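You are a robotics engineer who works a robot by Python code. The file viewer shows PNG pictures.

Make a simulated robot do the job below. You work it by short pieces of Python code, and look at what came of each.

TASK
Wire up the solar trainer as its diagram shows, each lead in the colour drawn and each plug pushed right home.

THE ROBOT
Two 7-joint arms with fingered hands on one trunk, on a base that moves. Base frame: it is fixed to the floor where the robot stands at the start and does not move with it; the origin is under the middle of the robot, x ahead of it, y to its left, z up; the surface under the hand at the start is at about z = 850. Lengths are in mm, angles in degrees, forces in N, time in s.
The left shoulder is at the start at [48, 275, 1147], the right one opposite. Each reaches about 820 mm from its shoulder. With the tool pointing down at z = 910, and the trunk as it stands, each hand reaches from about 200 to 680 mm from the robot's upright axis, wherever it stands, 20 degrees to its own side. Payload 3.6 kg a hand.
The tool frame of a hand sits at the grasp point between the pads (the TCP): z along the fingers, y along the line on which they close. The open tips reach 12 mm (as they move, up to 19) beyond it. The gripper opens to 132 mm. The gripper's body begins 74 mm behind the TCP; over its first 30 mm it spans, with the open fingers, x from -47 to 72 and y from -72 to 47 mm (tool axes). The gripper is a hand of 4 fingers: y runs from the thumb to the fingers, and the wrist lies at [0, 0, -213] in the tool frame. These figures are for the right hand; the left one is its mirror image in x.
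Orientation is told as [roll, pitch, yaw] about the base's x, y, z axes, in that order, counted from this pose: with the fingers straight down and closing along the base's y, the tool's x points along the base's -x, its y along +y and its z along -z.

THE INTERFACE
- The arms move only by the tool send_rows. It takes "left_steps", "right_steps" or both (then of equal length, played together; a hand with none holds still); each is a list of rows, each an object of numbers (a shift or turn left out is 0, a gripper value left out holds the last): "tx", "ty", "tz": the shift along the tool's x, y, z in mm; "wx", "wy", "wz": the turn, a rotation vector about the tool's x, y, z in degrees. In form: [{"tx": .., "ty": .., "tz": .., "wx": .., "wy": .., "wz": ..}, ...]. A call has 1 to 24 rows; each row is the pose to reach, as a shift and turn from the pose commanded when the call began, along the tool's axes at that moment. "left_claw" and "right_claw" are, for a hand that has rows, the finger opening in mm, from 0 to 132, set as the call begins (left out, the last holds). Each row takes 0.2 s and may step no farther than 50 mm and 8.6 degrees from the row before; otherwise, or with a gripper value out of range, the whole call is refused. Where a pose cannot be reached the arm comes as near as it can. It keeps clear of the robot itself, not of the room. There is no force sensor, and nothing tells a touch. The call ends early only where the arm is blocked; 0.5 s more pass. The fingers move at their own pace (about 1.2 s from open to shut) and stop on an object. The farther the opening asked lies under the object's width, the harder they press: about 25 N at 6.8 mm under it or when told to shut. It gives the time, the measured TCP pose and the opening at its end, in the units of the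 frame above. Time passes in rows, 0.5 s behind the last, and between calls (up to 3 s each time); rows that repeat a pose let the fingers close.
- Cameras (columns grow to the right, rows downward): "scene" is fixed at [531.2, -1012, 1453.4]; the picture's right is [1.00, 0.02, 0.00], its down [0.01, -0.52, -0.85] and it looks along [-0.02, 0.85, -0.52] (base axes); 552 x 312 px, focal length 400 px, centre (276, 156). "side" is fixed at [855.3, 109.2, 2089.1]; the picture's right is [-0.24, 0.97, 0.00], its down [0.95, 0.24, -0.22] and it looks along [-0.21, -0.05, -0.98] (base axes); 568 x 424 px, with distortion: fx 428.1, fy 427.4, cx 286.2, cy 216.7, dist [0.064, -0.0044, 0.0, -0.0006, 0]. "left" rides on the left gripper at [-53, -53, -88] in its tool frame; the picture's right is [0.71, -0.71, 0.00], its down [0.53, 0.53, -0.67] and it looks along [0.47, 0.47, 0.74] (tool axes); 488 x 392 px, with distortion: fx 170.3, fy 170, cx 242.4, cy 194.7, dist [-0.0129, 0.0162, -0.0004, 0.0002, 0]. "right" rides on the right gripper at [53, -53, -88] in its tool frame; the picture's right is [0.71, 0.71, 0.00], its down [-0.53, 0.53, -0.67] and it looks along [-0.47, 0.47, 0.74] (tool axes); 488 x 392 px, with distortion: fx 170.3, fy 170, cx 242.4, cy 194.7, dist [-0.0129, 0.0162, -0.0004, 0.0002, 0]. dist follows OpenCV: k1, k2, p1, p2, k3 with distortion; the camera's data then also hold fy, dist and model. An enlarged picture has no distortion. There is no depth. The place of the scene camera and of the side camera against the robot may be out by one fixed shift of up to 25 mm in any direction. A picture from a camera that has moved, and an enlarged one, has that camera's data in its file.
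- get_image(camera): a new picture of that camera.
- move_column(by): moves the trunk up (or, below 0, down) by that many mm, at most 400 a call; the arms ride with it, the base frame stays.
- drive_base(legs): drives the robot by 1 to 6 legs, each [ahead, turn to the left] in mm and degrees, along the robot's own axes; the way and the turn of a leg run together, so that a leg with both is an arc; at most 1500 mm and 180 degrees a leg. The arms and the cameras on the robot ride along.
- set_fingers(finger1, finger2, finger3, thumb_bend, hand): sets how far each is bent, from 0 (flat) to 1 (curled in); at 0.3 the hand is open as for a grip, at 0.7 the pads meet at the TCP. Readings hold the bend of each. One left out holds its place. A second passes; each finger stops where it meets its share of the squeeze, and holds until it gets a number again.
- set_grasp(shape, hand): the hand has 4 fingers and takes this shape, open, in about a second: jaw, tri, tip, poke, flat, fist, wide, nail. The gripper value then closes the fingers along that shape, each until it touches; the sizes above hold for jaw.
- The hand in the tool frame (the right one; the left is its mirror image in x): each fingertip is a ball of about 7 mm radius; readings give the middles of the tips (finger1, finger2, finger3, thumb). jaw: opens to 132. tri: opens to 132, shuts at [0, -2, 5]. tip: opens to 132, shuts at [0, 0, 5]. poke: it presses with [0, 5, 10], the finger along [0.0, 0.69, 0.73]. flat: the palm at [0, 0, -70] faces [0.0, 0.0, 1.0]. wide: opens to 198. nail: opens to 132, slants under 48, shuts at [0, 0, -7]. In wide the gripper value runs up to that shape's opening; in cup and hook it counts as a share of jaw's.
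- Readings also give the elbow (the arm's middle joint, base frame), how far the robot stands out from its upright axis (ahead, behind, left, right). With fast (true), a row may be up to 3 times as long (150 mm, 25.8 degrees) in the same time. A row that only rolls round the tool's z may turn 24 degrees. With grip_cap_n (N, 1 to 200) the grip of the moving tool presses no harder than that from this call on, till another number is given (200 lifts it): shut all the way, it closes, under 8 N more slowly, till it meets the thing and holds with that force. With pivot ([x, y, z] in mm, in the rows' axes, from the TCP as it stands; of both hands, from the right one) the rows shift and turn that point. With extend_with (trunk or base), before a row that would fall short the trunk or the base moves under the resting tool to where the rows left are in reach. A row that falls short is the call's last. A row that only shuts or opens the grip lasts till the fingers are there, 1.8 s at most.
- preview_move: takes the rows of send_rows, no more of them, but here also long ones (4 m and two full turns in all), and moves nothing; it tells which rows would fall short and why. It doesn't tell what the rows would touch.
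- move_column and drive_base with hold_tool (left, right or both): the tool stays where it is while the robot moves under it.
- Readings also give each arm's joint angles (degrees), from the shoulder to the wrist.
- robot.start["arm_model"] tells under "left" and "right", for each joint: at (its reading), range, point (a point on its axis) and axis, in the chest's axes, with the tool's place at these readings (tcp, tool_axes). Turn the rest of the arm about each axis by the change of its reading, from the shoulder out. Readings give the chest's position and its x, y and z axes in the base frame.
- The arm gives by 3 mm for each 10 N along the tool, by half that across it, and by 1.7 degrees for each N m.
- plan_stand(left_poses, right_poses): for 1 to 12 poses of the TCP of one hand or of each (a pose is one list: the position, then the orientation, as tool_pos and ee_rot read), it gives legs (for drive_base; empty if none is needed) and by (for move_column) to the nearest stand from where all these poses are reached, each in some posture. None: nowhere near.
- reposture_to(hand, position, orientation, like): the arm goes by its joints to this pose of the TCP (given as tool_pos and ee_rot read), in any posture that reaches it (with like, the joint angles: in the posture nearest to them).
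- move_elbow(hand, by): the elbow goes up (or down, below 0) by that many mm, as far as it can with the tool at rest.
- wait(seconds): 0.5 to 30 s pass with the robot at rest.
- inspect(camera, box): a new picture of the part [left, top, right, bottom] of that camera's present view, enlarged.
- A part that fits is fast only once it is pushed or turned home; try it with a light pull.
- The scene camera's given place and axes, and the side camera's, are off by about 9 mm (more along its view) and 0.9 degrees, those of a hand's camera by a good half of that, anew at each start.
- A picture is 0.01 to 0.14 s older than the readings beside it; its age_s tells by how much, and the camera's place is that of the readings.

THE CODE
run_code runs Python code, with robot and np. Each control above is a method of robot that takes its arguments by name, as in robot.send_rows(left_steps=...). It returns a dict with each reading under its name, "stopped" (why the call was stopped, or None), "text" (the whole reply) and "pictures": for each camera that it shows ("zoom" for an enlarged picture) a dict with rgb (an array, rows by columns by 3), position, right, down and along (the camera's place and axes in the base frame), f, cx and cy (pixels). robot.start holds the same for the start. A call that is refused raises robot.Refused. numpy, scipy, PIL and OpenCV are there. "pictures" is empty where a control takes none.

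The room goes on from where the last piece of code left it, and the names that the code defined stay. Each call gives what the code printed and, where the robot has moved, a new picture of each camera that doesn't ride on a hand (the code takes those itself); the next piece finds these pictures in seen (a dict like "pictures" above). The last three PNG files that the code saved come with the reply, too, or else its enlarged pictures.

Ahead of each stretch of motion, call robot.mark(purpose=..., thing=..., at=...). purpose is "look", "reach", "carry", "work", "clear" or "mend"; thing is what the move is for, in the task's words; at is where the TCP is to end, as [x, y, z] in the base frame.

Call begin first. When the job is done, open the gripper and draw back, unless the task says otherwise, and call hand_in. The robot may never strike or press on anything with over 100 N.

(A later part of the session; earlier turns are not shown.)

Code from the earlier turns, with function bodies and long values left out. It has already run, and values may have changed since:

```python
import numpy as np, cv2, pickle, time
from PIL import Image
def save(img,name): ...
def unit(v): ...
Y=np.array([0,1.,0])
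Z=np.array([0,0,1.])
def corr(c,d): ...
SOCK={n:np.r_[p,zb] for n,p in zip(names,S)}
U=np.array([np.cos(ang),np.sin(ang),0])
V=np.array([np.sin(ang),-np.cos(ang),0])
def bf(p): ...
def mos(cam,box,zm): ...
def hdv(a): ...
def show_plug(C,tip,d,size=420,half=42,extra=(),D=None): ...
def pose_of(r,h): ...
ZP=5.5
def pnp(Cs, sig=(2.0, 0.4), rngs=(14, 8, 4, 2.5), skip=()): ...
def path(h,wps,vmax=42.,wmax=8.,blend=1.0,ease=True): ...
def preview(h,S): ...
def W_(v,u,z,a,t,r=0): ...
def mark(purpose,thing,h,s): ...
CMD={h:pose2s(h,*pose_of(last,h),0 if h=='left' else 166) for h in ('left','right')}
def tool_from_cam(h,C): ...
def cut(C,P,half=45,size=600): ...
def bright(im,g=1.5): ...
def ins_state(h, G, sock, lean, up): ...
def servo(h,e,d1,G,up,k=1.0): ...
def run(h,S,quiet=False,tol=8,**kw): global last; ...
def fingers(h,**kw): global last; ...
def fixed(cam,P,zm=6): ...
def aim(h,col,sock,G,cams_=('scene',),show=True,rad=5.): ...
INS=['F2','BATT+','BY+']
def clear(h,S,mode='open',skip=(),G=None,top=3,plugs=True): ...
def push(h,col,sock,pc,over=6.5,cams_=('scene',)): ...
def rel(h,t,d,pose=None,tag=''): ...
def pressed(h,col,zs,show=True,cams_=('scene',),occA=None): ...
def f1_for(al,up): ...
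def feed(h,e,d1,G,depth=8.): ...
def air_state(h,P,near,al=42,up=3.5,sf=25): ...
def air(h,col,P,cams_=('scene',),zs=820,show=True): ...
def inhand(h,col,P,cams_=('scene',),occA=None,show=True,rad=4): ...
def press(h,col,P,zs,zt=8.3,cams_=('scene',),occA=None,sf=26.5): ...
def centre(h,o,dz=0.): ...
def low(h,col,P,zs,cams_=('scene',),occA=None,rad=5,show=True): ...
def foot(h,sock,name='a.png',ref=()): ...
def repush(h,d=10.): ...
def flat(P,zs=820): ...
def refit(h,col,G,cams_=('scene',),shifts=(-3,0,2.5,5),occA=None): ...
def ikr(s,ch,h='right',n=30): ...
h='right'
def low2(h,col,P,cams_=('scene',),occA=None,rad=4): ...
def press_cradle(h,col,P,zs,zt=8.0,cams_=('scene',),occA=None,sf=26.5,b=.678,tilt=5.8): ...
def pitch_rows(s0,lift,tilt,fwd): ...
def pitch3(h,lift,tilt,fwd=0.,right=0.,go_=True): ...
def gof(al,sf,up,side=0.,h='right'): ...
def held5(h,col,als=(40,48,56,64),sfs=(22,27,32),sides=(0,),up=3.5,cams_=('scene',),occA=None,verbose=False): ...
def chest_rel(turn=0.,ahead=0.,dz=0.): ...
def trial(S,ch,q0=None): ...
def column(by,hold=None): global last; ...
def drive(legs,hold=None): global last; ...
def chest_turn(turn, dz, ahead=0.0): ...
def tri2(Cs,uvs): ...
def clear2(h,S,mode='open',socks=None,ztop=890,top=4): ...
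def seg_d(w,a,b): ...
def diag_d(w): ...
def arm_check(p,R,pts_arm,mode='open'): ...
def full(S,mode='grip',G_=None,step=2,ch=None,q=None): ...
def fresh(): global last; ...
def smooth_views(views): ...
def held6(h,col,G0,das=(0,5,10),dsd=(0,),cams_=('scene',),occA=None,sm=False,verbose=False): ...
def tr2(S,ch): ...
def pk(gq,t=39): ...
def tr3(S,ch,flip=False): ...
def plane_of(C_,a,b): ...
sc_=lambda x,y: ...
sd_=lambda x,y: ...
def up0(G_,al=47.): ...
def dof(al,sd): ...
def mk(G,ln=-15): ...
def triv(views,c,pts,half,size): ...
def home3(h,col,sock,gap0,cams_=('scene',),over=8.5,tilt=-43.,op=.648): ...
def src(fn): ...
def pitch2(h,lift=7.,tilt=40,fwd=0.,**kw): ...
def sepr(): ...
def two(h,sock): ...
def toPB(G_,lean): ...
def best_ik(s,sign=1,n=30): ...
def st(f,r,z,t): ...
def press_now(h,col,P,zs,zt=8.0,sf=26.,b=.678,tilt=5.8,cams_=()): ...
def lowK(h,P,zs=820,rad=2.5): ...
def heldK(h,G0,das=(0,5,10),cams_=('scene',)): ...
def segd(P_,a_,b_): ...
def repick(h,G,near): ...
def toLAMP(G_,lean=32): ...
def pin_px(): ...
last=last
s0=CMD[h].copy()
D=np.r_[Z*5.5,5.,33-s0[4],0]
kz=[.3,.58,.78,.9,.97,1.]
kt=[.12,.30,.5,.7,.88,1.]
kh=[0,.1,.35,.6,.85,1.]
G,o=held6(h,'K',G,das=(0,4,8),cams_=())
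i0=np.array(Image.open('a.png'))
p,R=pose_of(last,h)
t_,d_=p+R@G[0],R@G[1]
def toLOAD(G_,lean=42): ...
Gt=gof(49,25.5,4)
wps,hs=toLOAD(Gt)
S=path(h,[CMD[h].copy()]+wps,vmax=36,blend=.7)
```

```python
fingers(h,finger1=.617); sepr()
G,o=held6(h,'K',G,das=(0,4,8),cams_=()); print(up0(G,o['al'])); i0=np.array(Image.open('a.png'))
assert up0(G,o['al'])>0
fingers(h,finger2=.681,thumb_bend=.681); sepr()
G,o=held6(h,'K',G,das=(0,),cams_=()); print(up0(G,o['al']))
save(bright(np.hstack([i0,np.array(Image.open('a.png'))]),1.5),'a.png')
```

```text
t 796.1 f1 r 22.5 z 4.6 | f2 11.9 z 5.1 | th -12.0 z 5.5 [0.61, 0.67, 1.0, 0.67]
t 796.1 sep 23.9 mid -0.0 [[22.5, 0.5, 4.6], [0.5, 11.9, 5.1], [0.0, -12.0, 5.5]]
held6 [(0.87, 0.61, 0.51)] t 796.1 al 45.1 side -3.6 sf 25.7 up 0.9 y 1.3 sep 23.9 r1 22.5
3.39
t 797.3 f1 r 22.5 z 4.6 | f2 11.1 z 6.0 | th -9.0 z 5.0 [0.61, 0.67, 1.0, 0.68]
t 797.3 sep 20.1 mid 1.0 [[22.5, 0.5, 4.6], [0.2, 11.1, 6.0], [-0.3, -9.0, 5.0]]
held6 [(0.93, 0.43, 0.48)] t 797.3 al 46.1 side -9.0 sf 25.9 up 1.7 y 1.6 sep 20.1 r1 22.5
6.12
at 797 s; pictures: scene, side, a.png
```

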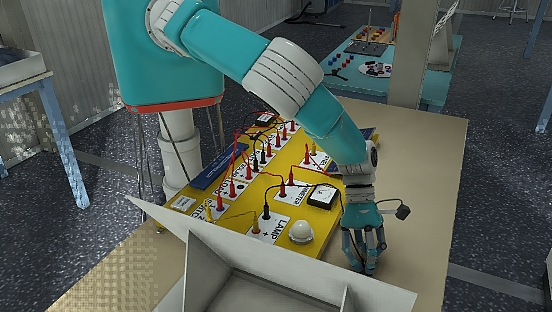

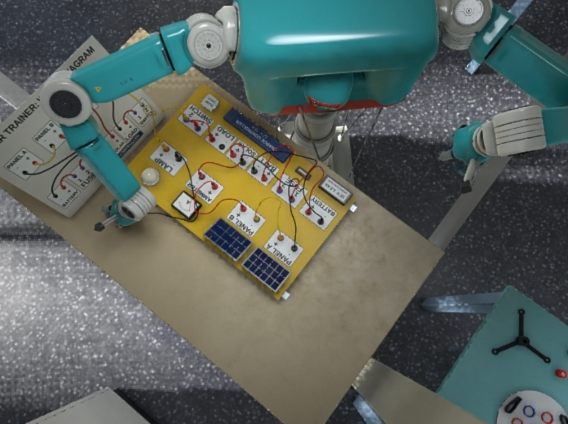

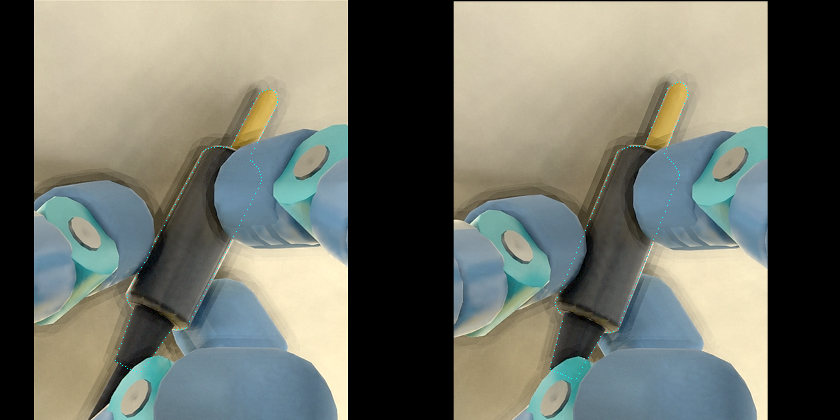

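```python
Gt=gof(48,25.7,4.2,side=-2); Gt=(Gt[0]+Y*1.,Gt[1])
wps,hs=toLOAD(Gt,45); wps[-1]=hs+[0,0,4,0,0,0]
S=path(h,[CMD[h].copy()]+wps,vmax=36,blend=.7); pv=preview(h,S); print(len(S),pv,clear2(h,S,'grip')); assert 'every row' in pv
mark('carry','black lead (lamp - to load -), second plug',h,hs)
run(h,S); sepr()
views=two(h,'LOAD-'); c_=SOCK['LOAD-']+Z*36
save(np.hstack([bright(cut(C,c_,44,700),1.5) for C in views]),'b.png')
```

```text
20 every row is in reach [(9.1, 'SOL+ cable', 'c10'), (18.1, 'SOL+', 'c1'), (19.2, 'LOAD+ cable', 'c5'), (21.6, 'BATT- cable', 'cam')]
t 801.8 at [476.    8.2 902.4] [ 44.9 -42.3  -1.8] err [-0.1 -0.4 -0.7] q [ 54  72 -93 134 -84  80 -23]
t 801.8 sep 20.8 mid 1.7 [[22.5, 0.5, 4.6], [-0.2, 12.1, 6.0], [0.2, -8.7, 3.2]]
at 802 s; pictures: scene, side, b.png
```

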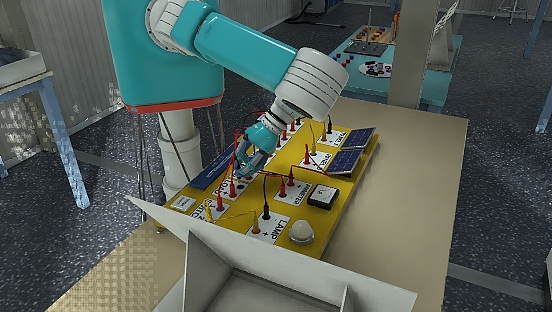

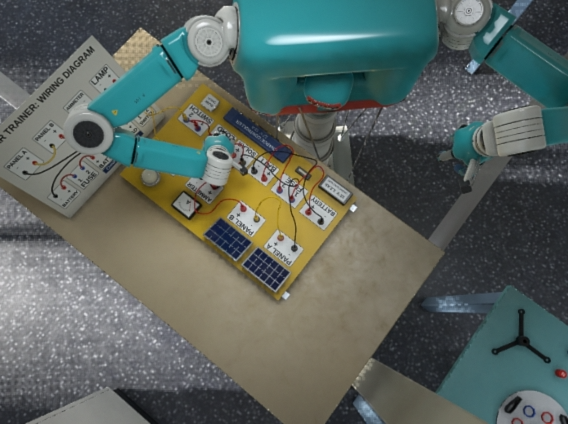

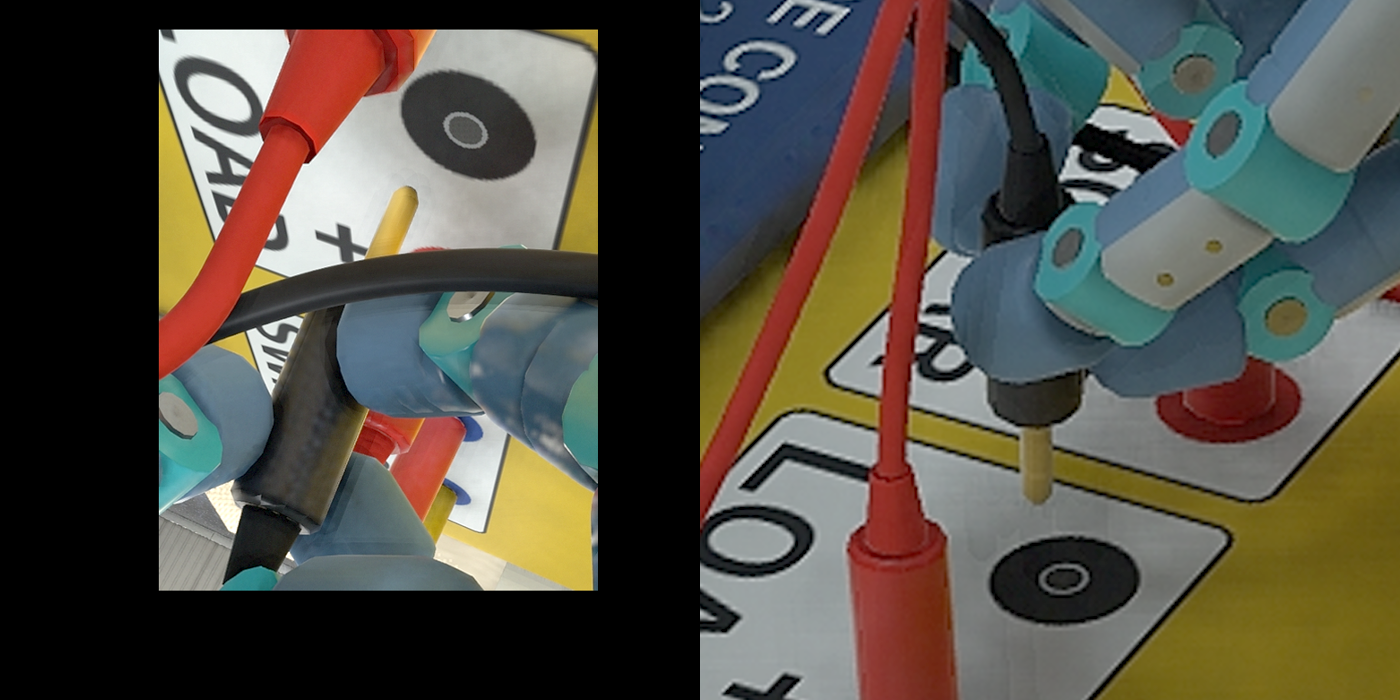

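```python
tp,r1=triv(views,c_,[(411,187),(339,503)],44,700); bt,r2=triv(views,c_,[(274,514),(327,213)],44,700); sk,r3=triv(views,c_,[(465,130),(364,579)],44,700)
d2=unit(tp-bt); print(bf(tp-sk),bf(sk-SOCK['LOAD-']),r1,r2,r3,np.degrees(bf(d2)[:2]),np.linalg.norm(tp-bt))
p,R=tool_from_cam(h,views[0]); G=(R.T@(tp-p),R.T@d2); rel(h,tp,d2,pose=(p,R))
e,d1,G2,views2_=aim(h,'K','LOAD-',G,rad=1.5)
```

```text
[-2.96  0.08 10.96] [-0.13  0.07  0.28] [0.07, 0.07] [0.16, 0.16] [0.04, 0.04] [-3.87  4.25] 47.64563828374441
 t 801.8 al 47.3 side -7.6 sf 26.4 up 3.2 y 0.3 sep 20.8 r1 22.5
t 801.8 pnp [-0.4  0.4  1.2] 6 | tip-socket [-3.47 -1.16 10.87] lean [-5.6 -1.8] [(0.56, 0.18, 0.4), (0.55, 0.16, 0.0)] | in hand [30.3 -3.  34.5] shift [-0.6  0.6  1.1] off [ 4.8 -1.4 -3.8]
at 802 s; pictures: a.png
```

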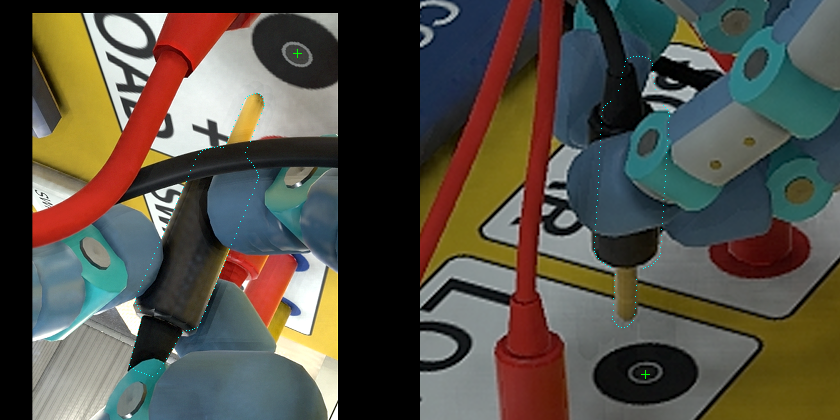

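```python
e2=tp-sk
s1=servo(h,e2,d2,G,4.5,k=.7); lo=s1-[0,0,12,0,0,0]; print(s1[3:],clear(h,[lo],'grip',top=4),clear2(h,[lo],'open'))
mid=(CMD[h]+s1)/2; mid[2]+=.5
pv=preview(h,[mid,s1,lo]); assert 'every row' in pv,pv
assert clear(h,[lo],'grip',top=1)[0][0]>4
mark('work','black plug into load -',h,lo)
run(h,[mid,s1]); sepr()
views=two(h,'LOAD-'); c_=SOCK['LOAD-']+Z*28
save(np.hstack([bright(cut(C,c_,38,700),1.5) for C in views]),'b.png')
```

```text
[ 45.01 -42.19  -6.02] [(6.1, 'SOL+', 0, 'c10'), (13.6, 'board', 0, 'c2'), (17.2, 'BATT-', 0, 'cam'), (17.6, 'LOAD+', 0, 'c5')] [(4.7, 'SOL+ cable', 'c9'), (11.8, 'SOL+', 'c10'), (12.5, 'BATT- cable', 'cam'), (14.8, 'LOAD+', 'c5')]
t 802.5 at [477.   10.8 896.8] [ 45.  -42.2  -5.6] err [-0.1  0.   0.1] q [ 54  69 -93 133 -85  82 -19]
t 802.5 sep 20.8 mid 1.7 [[22.5, 0.5, 4.6], [-0.2, 12.1, 6.0], [0.2, -8.7, 3.2]]
at 803 s; pictures: scene, side, b.png
```

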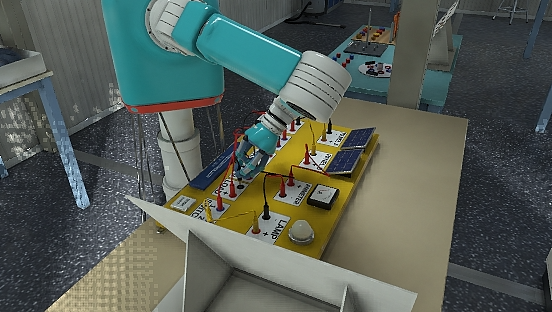

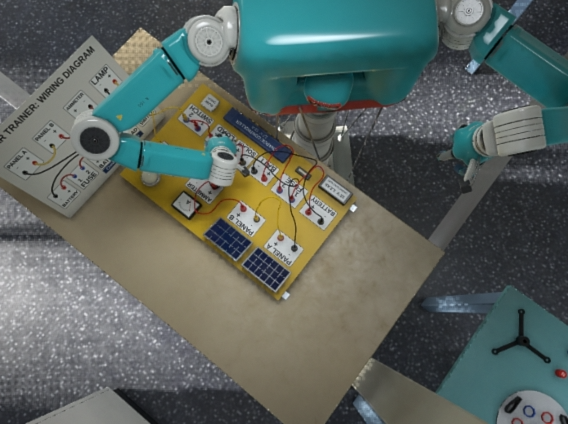

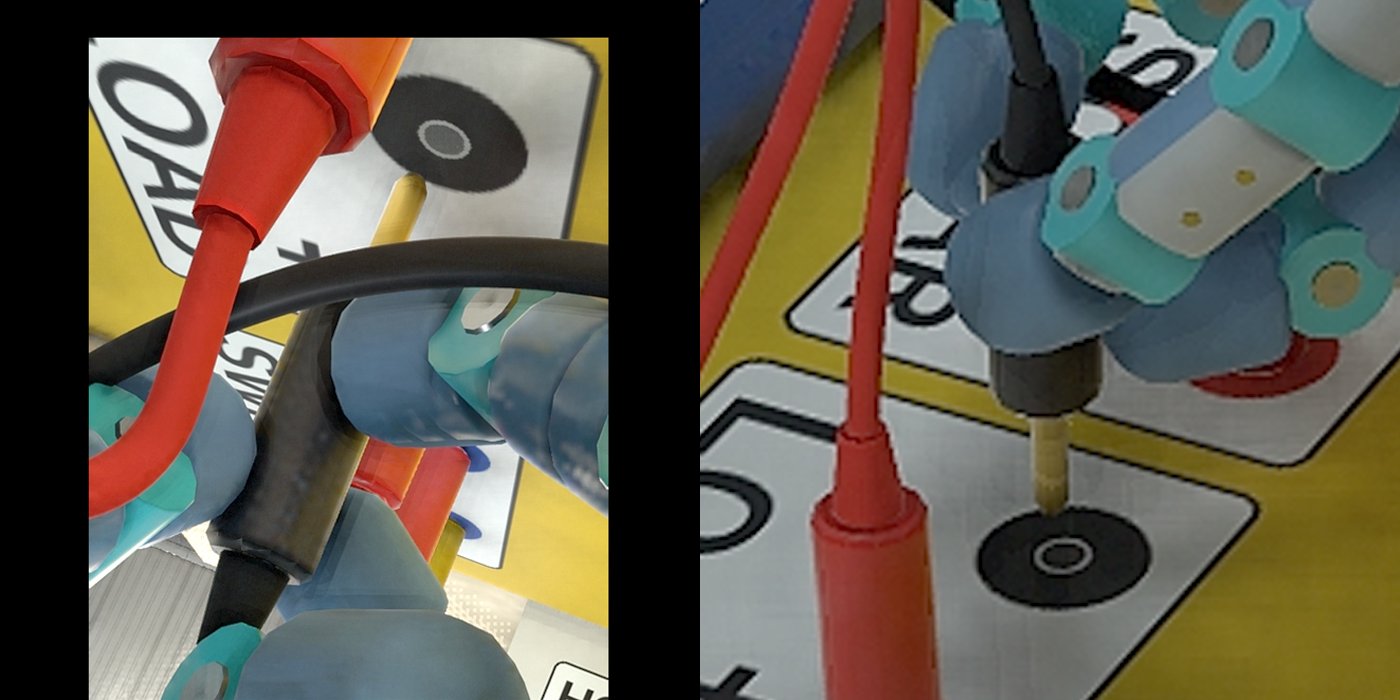

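```python
tp,r1=triv(views,c_,[(419,174),(352,517)],38,700); bt,r2=triv(views,c_,[(259,560),(334,162)],38,700); sk,r3=triv(views,c_,[(444,140),(363,556)],38,700)
d2=unit(tp-bt); print(bf(tp-sk),bf(sk-SOCK['LOAD-']),r1,r2,r3,np.degrees(bf(d2)[:2]),np.linalg.norm(tp-bt))
p,R=tool_from_cam(h,views[0]); G=(R.T@(tp-p),R.T@d2); rel(h,tp,d2,pose=(p,R))
e2=tp-sk; assert np.linalg.norm(e2[:2])<3.5 and max(r1+r3)<.5
dk=unit(d2*.3-Z*.7)
s1=servo(h,e2,dk,G,3.5); print(s1[3:],clear(h,[s1-[0,0,11.5,0,0,0]],'grip',top=2))
feed(h,e2,dk,G,depth=8.); sepr()
views=two(h,'LOAD-'); c_=SOCK['LOAD-']+Z*26
save(np.hstack([bright(cut(C,c_,38,700),1.5) for C in views]),'b.png')
```

```text
[-1.05 -0.02  4.98] [-0.07  0.03  0.3 ] [0.04, 0.04] [0.05, 0.05] [0.07, 0.07] [-1.48  1.18] 47.91340538265355
 t 802.5 al 47.9 side -7.5 sf 26.9 up 3.1 y 0.6 sep 20.8 r1 22.5
[ 45.01 -42.13  -6.58] [(4.8, 'SOL+', 0, 'c10'), (12.7, 'board', 0, 'c2')]
t 804.0 at [477.7  12.4 885.3] [ 45.2 -42.2  -6.5] err [-0.1  1.3  1.5] q [ 54  67 -94 131 -86  82 -19]
t 804.0 sep 20.4 mid 1.9 [[22.5, 0.5, 4.6], [-0.2, 12.1, 6.0], [0.0, -8.3, 3.7]]
at 804 s; pictures: scene, side, b.png
```

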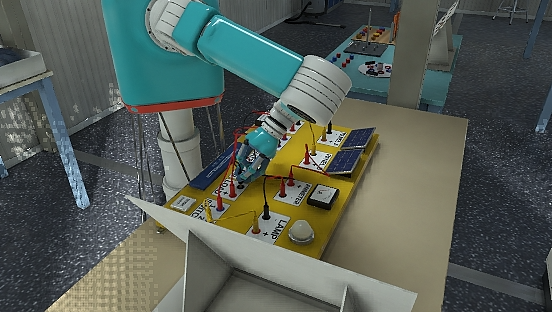

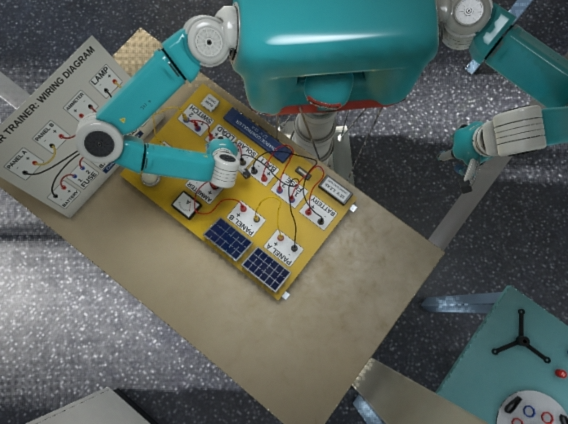

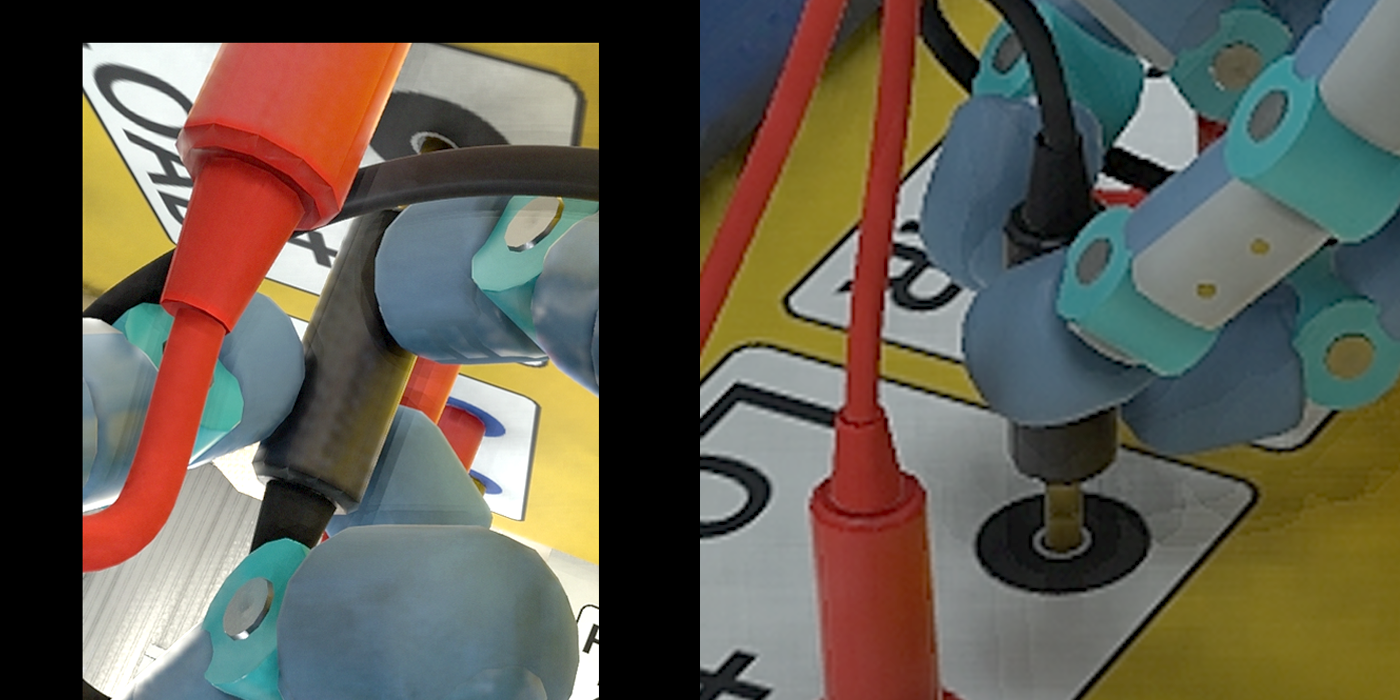

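```python
p,R=tool_from_cam(h,views[0]); pc=p+R[:,2]*ZP; print(bf(pc-SOCK['LOAD-']))
s0=CMD[h].copy(); s1=s0.copy(); s1[:3]+=SOCK['LOAD-']+Z*51.2-V*.6+U*.3-pc; s1[5]=0; s1[4]=-42
a=s0*.5+s1*.5; a[5]=s0[5]*.6
print(bf(s1[:3]-s0[:3]),preview(h,[a,s1,s1-[0,0,22,0,0,0]]),clear(h,[s1-[0,0,14,0,0,0]],'grip',top=3),clear2(h,[s0],'open'))
fingers(h,finger1=.57,finger2=.654,thumb_bend=.654)
run(h,[a,s1])
views=two(h,'LOAD-'); c_=SOCK['LOAD-']+Z*28
save(np.hstack([bright(cut(C,c_,38,700),1.5) for C in views]),'b.png')
p,R=tool_from_cam(h,views[0]); pc=p+R[:,2]*ZP; print(bf(pc-SOCK['LOAD-']))
```

```text
[-3.34 -0.64 35.13]
[ 2.74  0.94 16.07] every row is in reach [(6.3, 'SOL+', 0, 'c10'), (14.7, 'board', 0, 'c2'), (19.5, 'LOAD+', 0, 'c5')] [(4.6, 'SOL+ cable', 'c9'), (10.4, 'SOL+', 'c10'), (12.8, 'BATT- cable', 'cam'), (13.9, 'SOL- cable', 'c9')]
t 805.0 f1 r 28.9 z 4.7 | f2 13.8 z 5.1 | th -15.0 z 4.9 [0.56, 0.65, 1.0, 0.65]
t 806.0 at [482.4  11.8 900.7] [ 44.9 -42.2  -0. ] err [ 1.8 -0.2  0.9] q [ 53  73 -92 132 -83  79 -27]
[ 0.87  0.05 50.42]
at 806 s; pictures: scene, side, b.png
```

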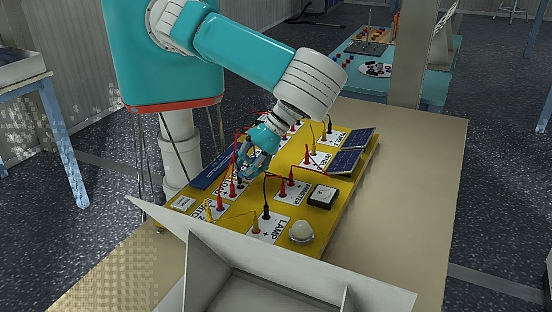

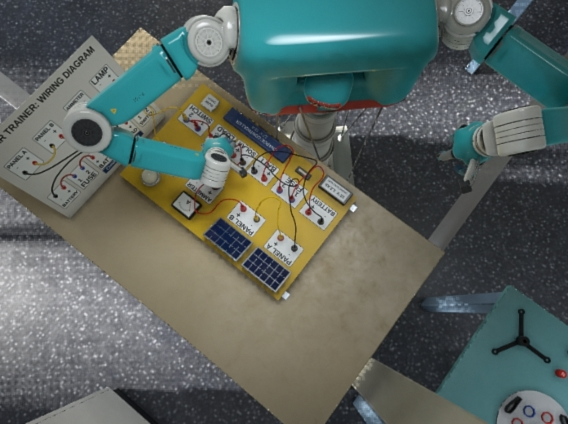

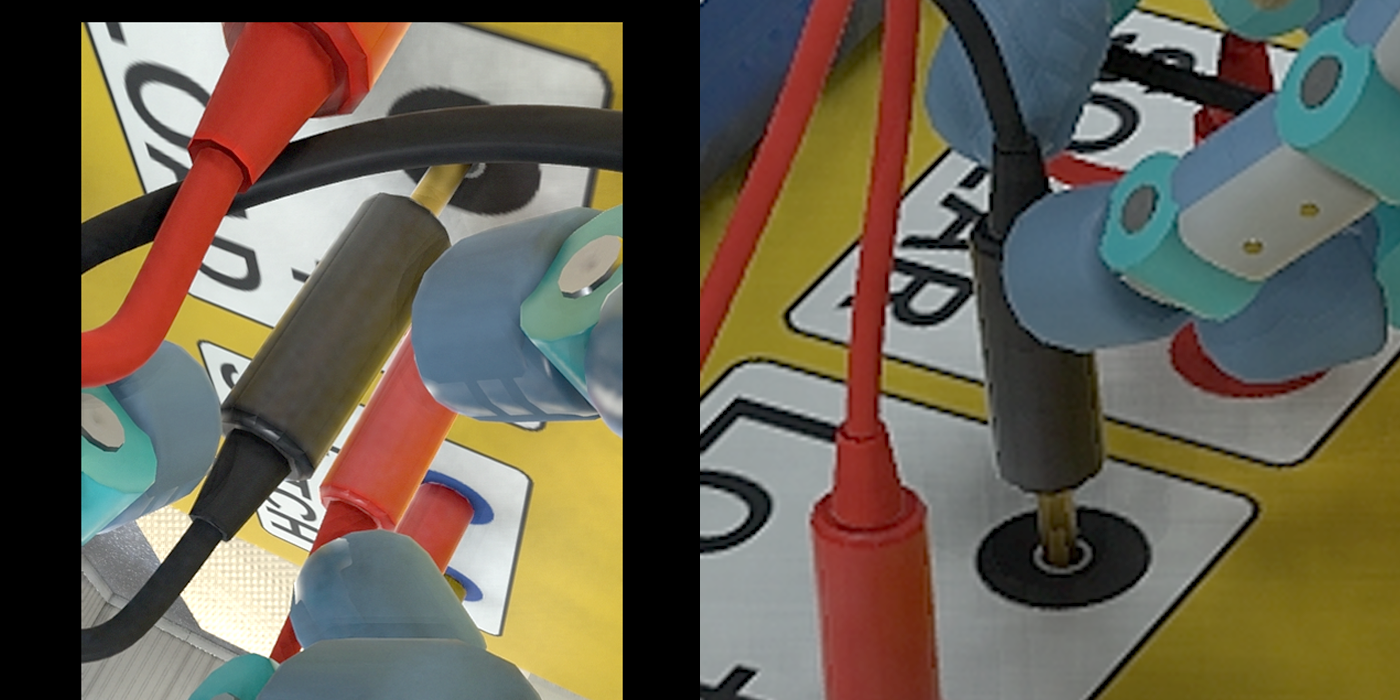

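```python
bt,r2=triv(views,c_,[(210,528),(315,147)],38,700); sk,r3=triv(views,c_,[(463,152),(362,556)],38,700)
d0=unit(SOCK['LOAD-']-bt); t0=bt+d0*58; top=t0-d0*54.8
print(bf(bt-SOCK['LOAD-']),r2,bf(sk-SOCK['LOAD-']),r3,'gap',(t0-d0*16)[2]-850,np.degrees(bf(-d0)[:2]))
off=top-pc; print('fwd',off@hdv(45),'left',off@hdv(135),'z',off[2], 'top fwd rel socket',(top-SOCK['LOAD-'])@hdv(45))
```

```text
[-3.29  0.81 53.1 ] [0.01, 0.01] [-0.13  0.31 -0.08] [0.19, 0.19] gap 11.145273570359791 [-3.55  0.87]
fwd -2.3003141082318113 left 3.3035835548395736 z -0.50702930497323 top fwd rel socket -1.6514848187754914
at 806 s; pictures: none, as the robot has not moved
```

```python
s=CMD[h].copy(); s[:3]+=-hdv(45)*2.0+Z*.3
run(h,[s])
fingers(h,finger2=.695,thumb_bend=.695)
views=two(h,'LOAD-')
save(np.hstack([bright(cut(C,c_,38,700),1.5) for C in views]),'b.png')
p,R=tool_from_cam(h,views[0]); pc=p+R[:,2]*ZP; print(bf(pc-SOCK['LOAD-']))
```

```text
t 806.5 at [478.7  10.7 900.5] [ 44.9 -41.9  -0. ] err [-0.4  0.1  0.3] q [ 53  73 -92 133 -83  79 -26]
t 807.4 f1 r 28.9 z 4.7 | f2 9.0 z 5.0 | th -8.4 z 4.7 [0.56, 0.69, 1.0, 0.69]
[-1.36 -1.74 50.26]
at 807 s; pictures: scene, side, b.png
```

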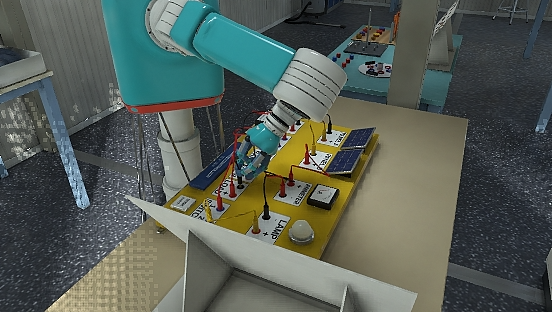

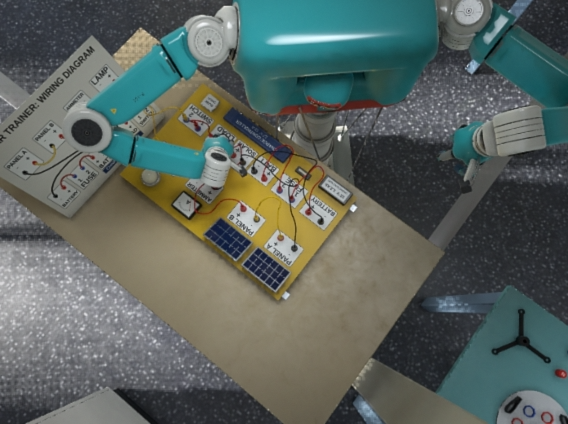

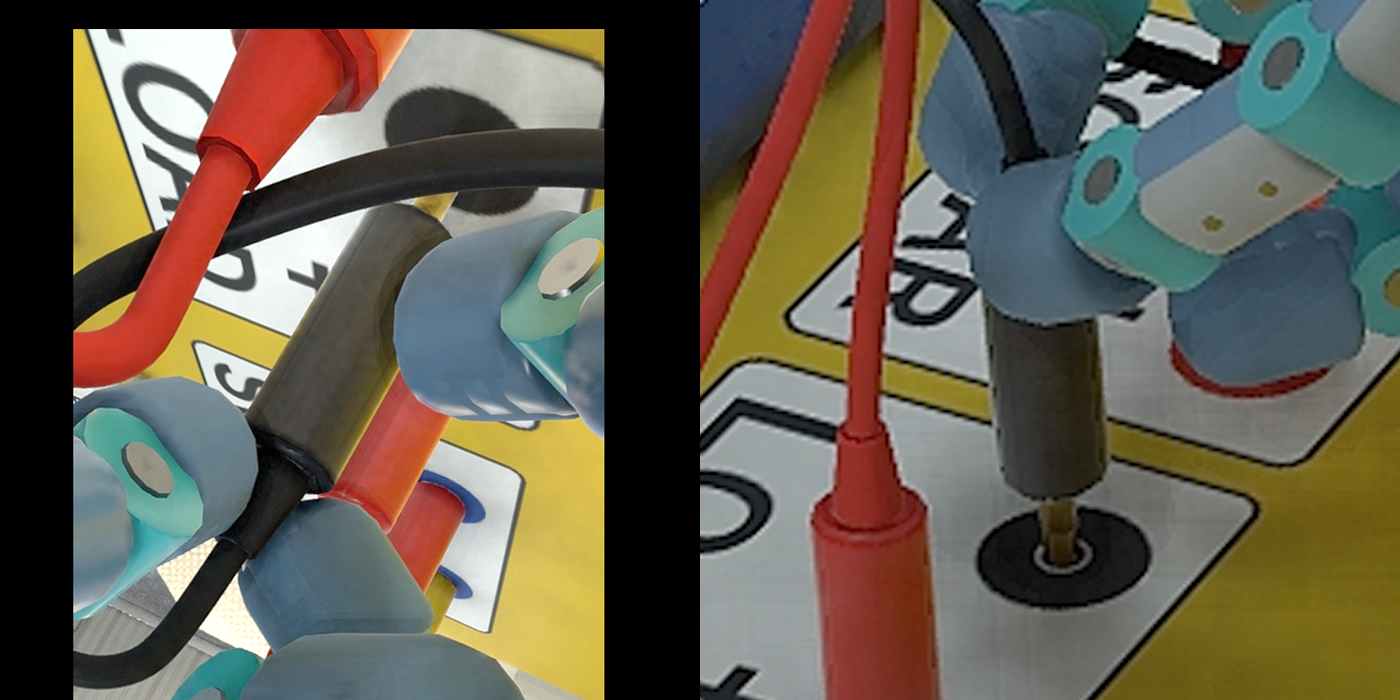

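```python
t1,d1,gap,_=push(h,'K','LOAD-',pc+hdv(45)*.5,8.5); sepr()
if 'LOAD-' not in INS: INS.append('LOAD-')
sock='LOAD-'
views=two(h,sock); B=dict(views[0]); B['rgb']=bright(B['rgb'],2.0)
save(np.hstack([show_plug(B,SOCK[sock]+Z*(g_-16),-Z,size=560,half=30,extra=[SOCK[sock]]) for g_ in (0.,1.)]),'a.png')
ims=[]
for s_ in (sock,'LOAD+','LAMP-','LAMP+'):
    A=fixed('scene',SOCK[s_]+Z*20); xa,ia,_,_=pnp([A],sig=(.5,.01),rngs=(3,2.5)); A=corr(A,xa); ims.append(bright(cut(A,SOCK[s_]+Z*3,12,400),2.6))
save(np.hstack(ims),'b.png')
```

```text
t 809.7 at [480.1  12.1 887.9] [ 45.  -41.9  -0.1] err [-0.1  0.2 -0.6] q [ 52  72 -92 131 -84  79 -27]
t 809.7 LOAD- gap 1.56 lean [-1.61 -0.78] [(0.1, 0.28, 0.16), (0.0, 0.55, 0.0)] pinch rel. socket [-0.2   0.1  38.77]
t 809.7 sep 15.7 mid -0.1 [[28.9, -0.4, 4.7], [-0.2, 7.7, 4.7], [0.2, -8.0, 6.0]]
at 810 s; pictures: scene, side, a.png, b.png
```

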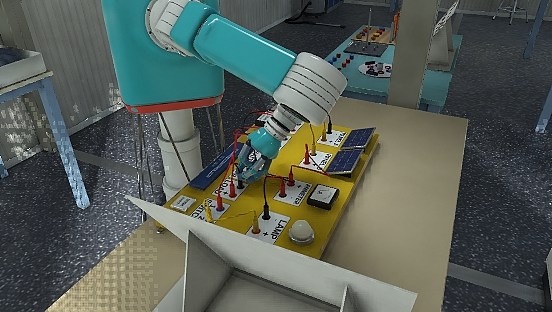

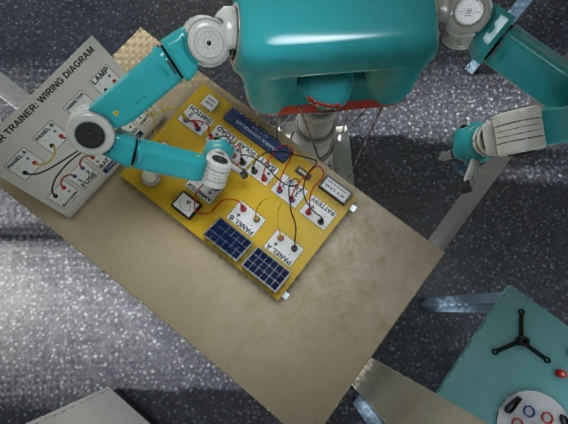

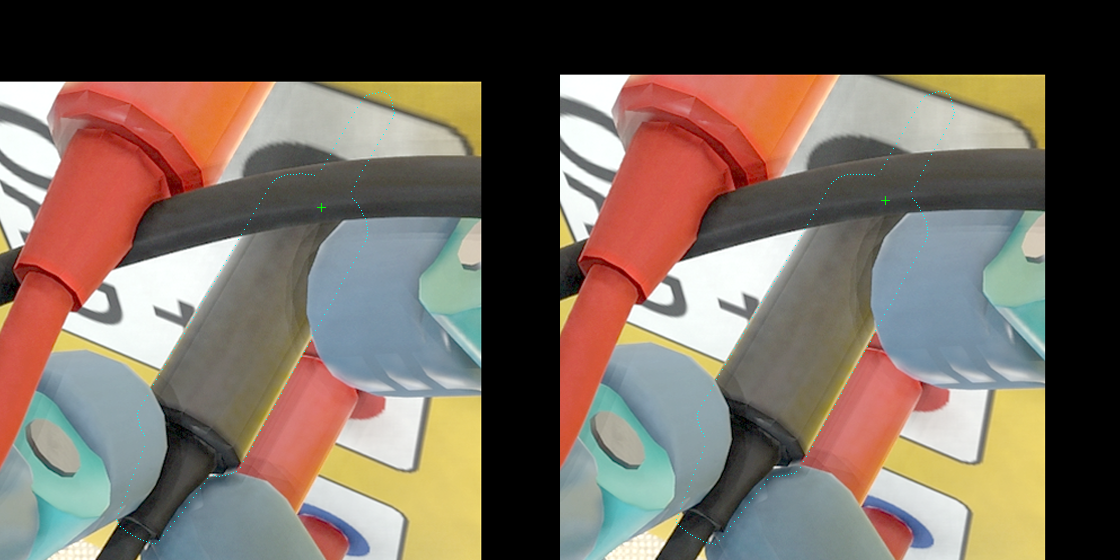

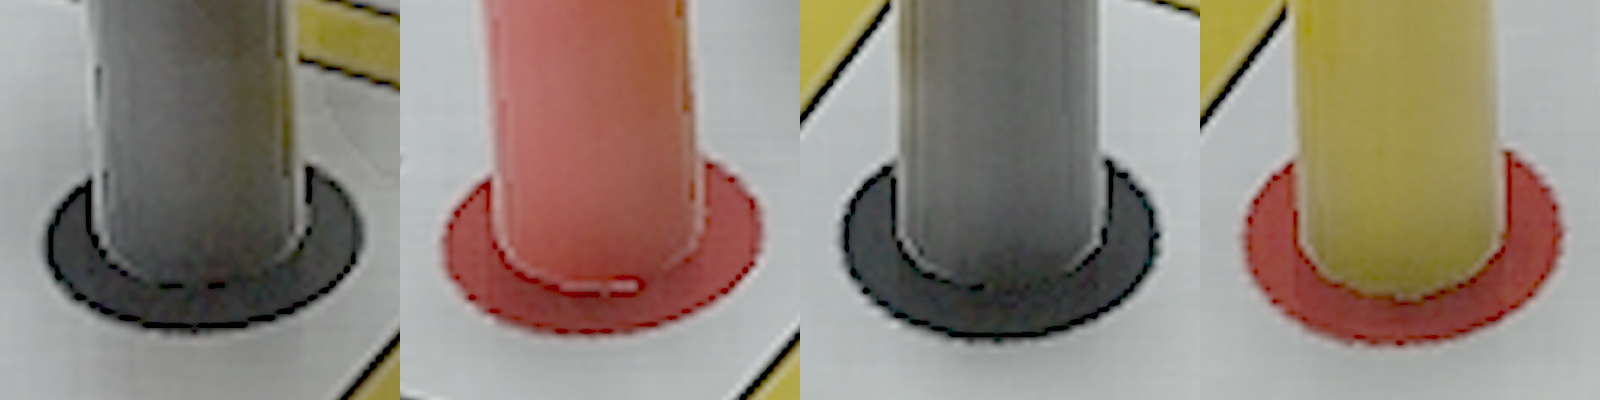

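```python
C0=robot.get_image(camera=h)['pictures'][h]['rgb']
A=bright(mos('scene',[205,110,345,235],5.6)['rgb'],1.5); A2=bright(mos('side',[160,110,270,225],6)['rgb'],1.3)
save(cv2.resize(bright(C0,1.3),None,fx=2,fy=2,interpolation=cv2.INTER_CUBIC),'a.png'); save(A,'b.png'); save(A2,'c.png')
```

```text
at 810 s; pictures: a.png, b.png, c.png
```

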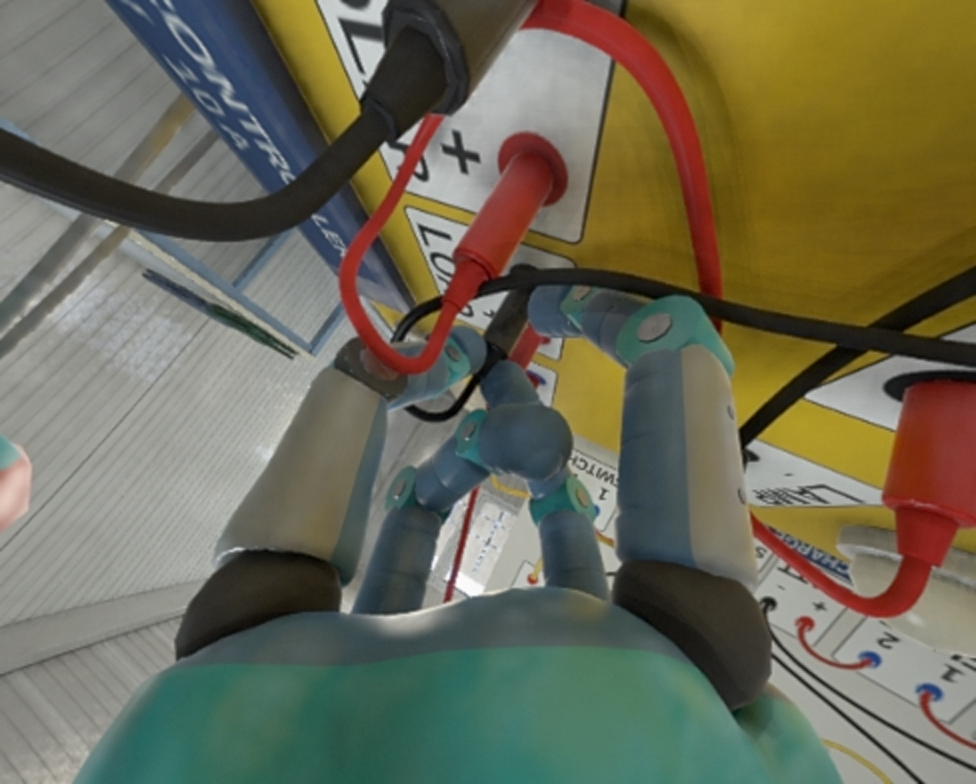

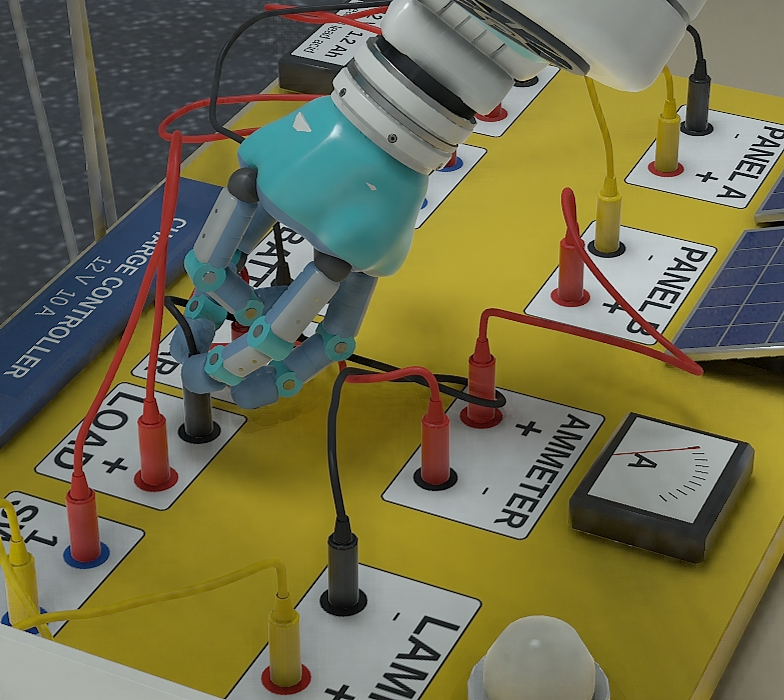

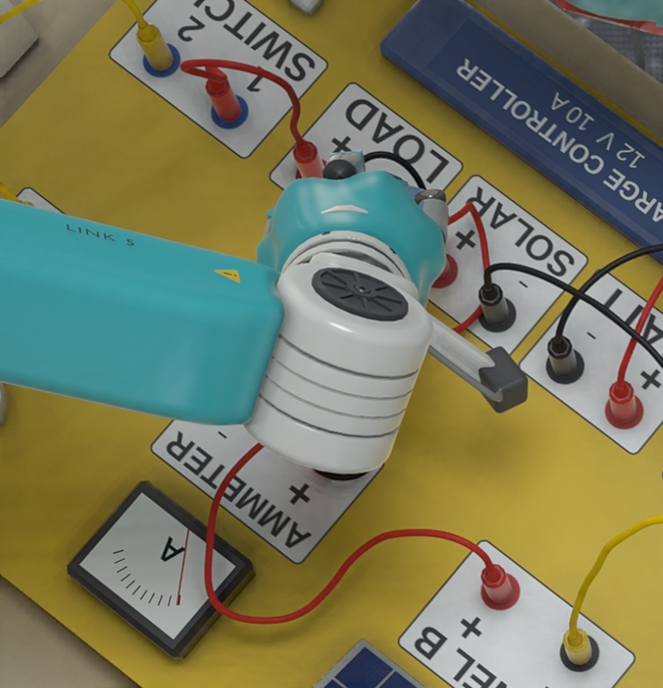

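```python
s0=CMD[h].copy()
b1=s0.copy(); b1[:3]+=hdv(45)*15+Z*17
b2=s0.copy(); b2[:3]+=hdv(38)*42+Z*52; b2[4]+=2
b3=s0.copy(); b3[:3]+=hdv(30)*75+Z*105; b3[4]+=8; b3[3]-=4
S=path(h,[s0,b1,b2,b3],vmax=30,blend=.7); o_=full(S,'open',None,step=1); pv=preview(h,S); print(pv,clear2(h,S,'open',socks=[k for k in INS if k!='LOAD-'])); assert 'every row' in pv
mark('clear','black plug in load -',h,b3)
fingers(h,finger1=.56,finger2=.652,thumb_bend=.652)
run(h,S)
C0=robot.get_image(camera=h)['pictures'][h]['rgb']
A=bright(mos('scene',[195,100,345,240],5)['rgb'],1.5)
save(cv2.resize(bright(C0,1.3),None,fx=2,fy=2,interpolation=cv2.INTER_CUBIC),'a.png'); save(A,'b.png')
```

```text
rows 6 max err 0.0 min margin 11
[487  18 899] [ 45. -42.] [ 54  72 -91 131 -82  80 -28] 0.0 [ 27. 211.] [ 698 -107 1202]
[500  29 920] [ 45. -41.] [ 57  73 -90 131 -78  81 -29] 0.0 [ 41. 220.] [ 701 -106 1219]
[514  37 941] [ 45. -40.] [ 61  76 -89 131 -75  83 -29] 0.0 [ 55. 227.] [ 701 -109 1237]
[527  43 964] [ 43. -37.] [ 64  79 -87 132 -72  83 -30] 0.0 [ 66. 230.] [ 699 -119 1258]
[540  47 984] [ 42. -35.] [ 67  83 -86 133 -70  84 -30] 0.0 [ 76. 233.] [ 694 -129 1276]
[545  49 993] [ 41. -34.] [ 69  84 -86 133 -69  84 -31] 0.0 [ 81. 235.] [ 692 -133 1284]
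[545  49 993] [ 41. -34.] [ 69  84 -86 133 -69  84 -31] 0.0 [ 81. 235.] [ 692 -133 1284]
min loop/diag [ 27. 211.] [(21.2, 'SOL+', 0, 'c11'), (29.2, 'LOAD-', 0, 'c11'), (33.7, 'AM+', 0, 'c0')]
every row is in reach [(-1.9, 'SOL+ cable', 'c10'), (15.2, 'SOL+', 'c11'), (19.7, 'SOL- cable', 'c9'), (27.1, 'AM+ cable', 'c0')]
t 810.5 f1 r 28.9 z 4.7 | f2 15.4 z 6.0 | th -14.9 z 4.8 [0.56, 0.65, 1.0, 0.65]
t 812.2 at [545.1  49.5 992.6] [ 41.  -33.9   0.2] err [-0.1  0.1 -0.9] q [ 65  84 -82 134 -70  85 -30]
at 812 s; pictures: scene, side, a.png, b.png
```

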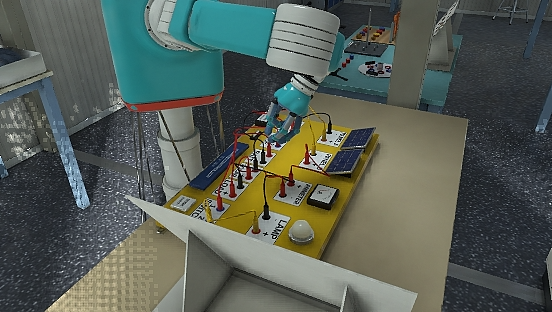

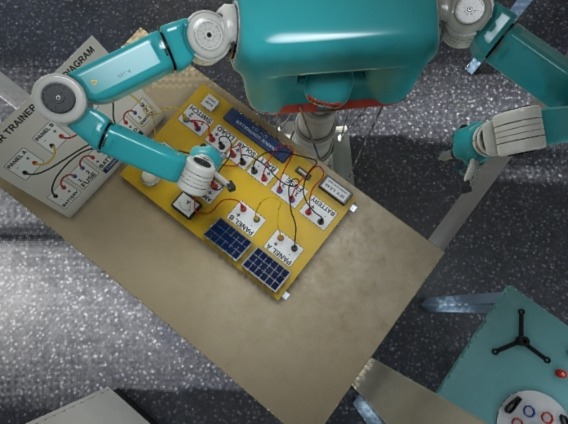

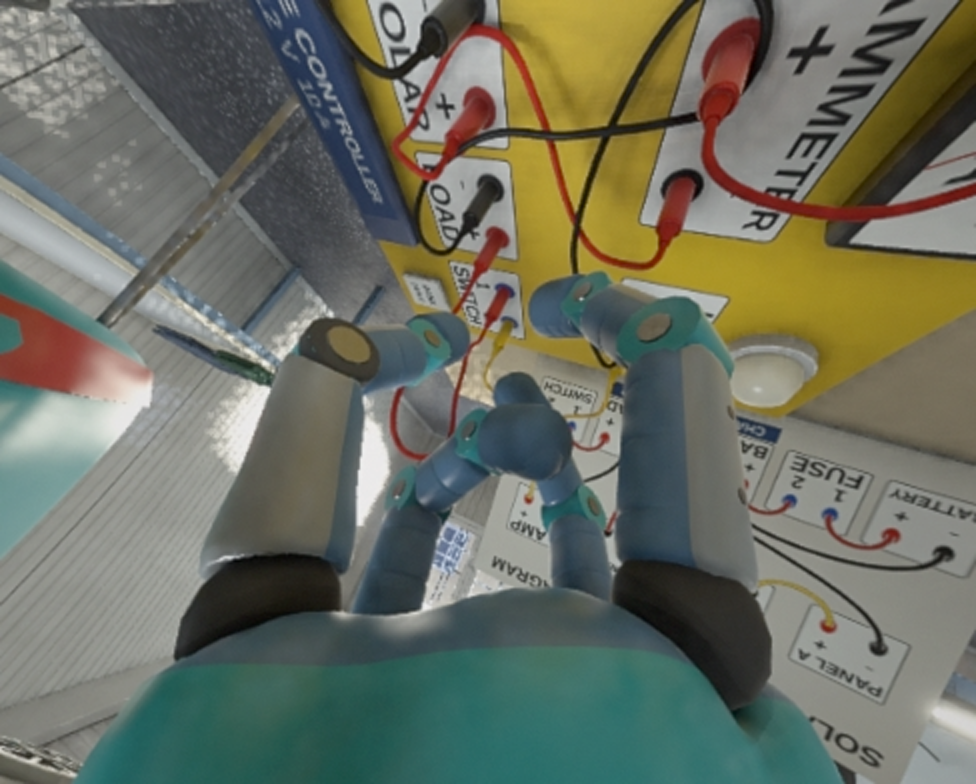

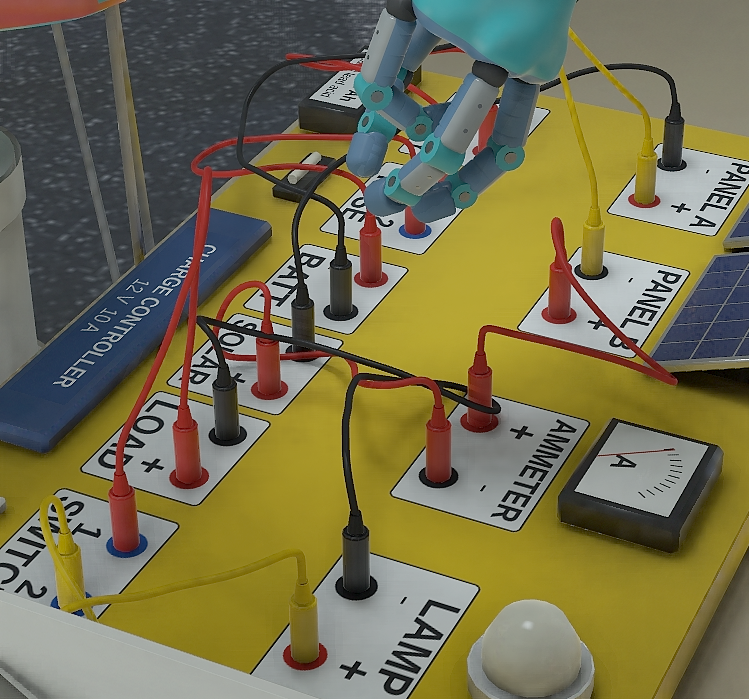

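```python
wps=[W_(595,30,1075,35,-24),W_(660,-140,1160,15,-8)]
S=path(h,[CMD[h].copy()]+wps,vmax=42,blend=.9); o_=full(S,'open',None,step=1); pv=preview(h,S); print(pv); assert 'every row' in pv
mark('clear','solar trainer',h,wps[-1])
run(h,S,right_claw=None) if False else run(h,S)
A2=mos('side',[125,70,370,310],4.5); save(bright(A2['rgb'],1.2),'a.png')
A=mos('scene',[165,85,385,265],5); save(bright(A['rgb'],1.4),'b.png')
D_=mos('side',[0,25,175,225],5.5); save(bright(D_['rgb'],1.2),'c.png')
```

```text
rows 9 max err 0.0 min margin 4
[ 555   46 1009] [ 40. -32.] [ 67  87 -82 134 -68  86 -31] 0.0 [ 84. 231.] [ 685 -148 1295]
[ 574   38 1041] [ 37. -28.] [ 70  95 -79 135 -65  87 -34] 0.0 [ 96. 231.] [ 667 -175 1321]
[ 593   24 1070] [ 35. -24.] [ 73 103 -77 135 -63  89 -37] 0.0 [112. 231.] [ 641 -204 1341]
[ 607   -3 1091] [ 31. -21.] [ 73 112 -75 135 -62  90 -41] 0.0 [123. 230.] [ 605 -237 1358]
[ 620  -35 1107] [ 27. -18.] [ 72 121 -74 135 -61  90 -47] 0.0 [138. 234.] [ 564 -263 1373]
[ 632  -67 1123] [ 24. -15.] [ 70 130 -73 133 -60  90 -53] 0.0 [158. 241.] [ 524 -280 1385]
[ 644  -99 1139] [ 20. -12.] [ 70 137 -73 130 -60  90 -59] 0.0 [180. 224.] [ 488 -290 1394]
[ 655 -127 1154] [17. -9.] [ 70 142 -74 126 -60  90 -63] 0.0 [204. 206.] [ 462 -296 1397]
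[ 660 -140 1160] [15. -8.] [ 71 143 -75 125 -60  90 -65] 0.0 [216. 198.] [ 453 -298 1397]
[ 660 -140 1160] [15. -8.] [ 71 143 -75 125 -60  90 -65] 0.0 [216. 198.] [ 453 -298 1397]
min loop/diag [ 84. 198.] [(121.1, 'AM+', 0, 'c2'), (124.0, 'AM-', 0, 'c2'), (154.0, 'amm', 0, 'c2')]
every row is in reach
t 814.4 at [ 660.5 -142.7 1160.1] [15.  -8.3  0.2] err [ 0.5 -2.7  0.1] q [ 75 143 -76 124 -61  94 -64]
at 814 s; pictures: scene, side, a.png, b.png, c.png
```

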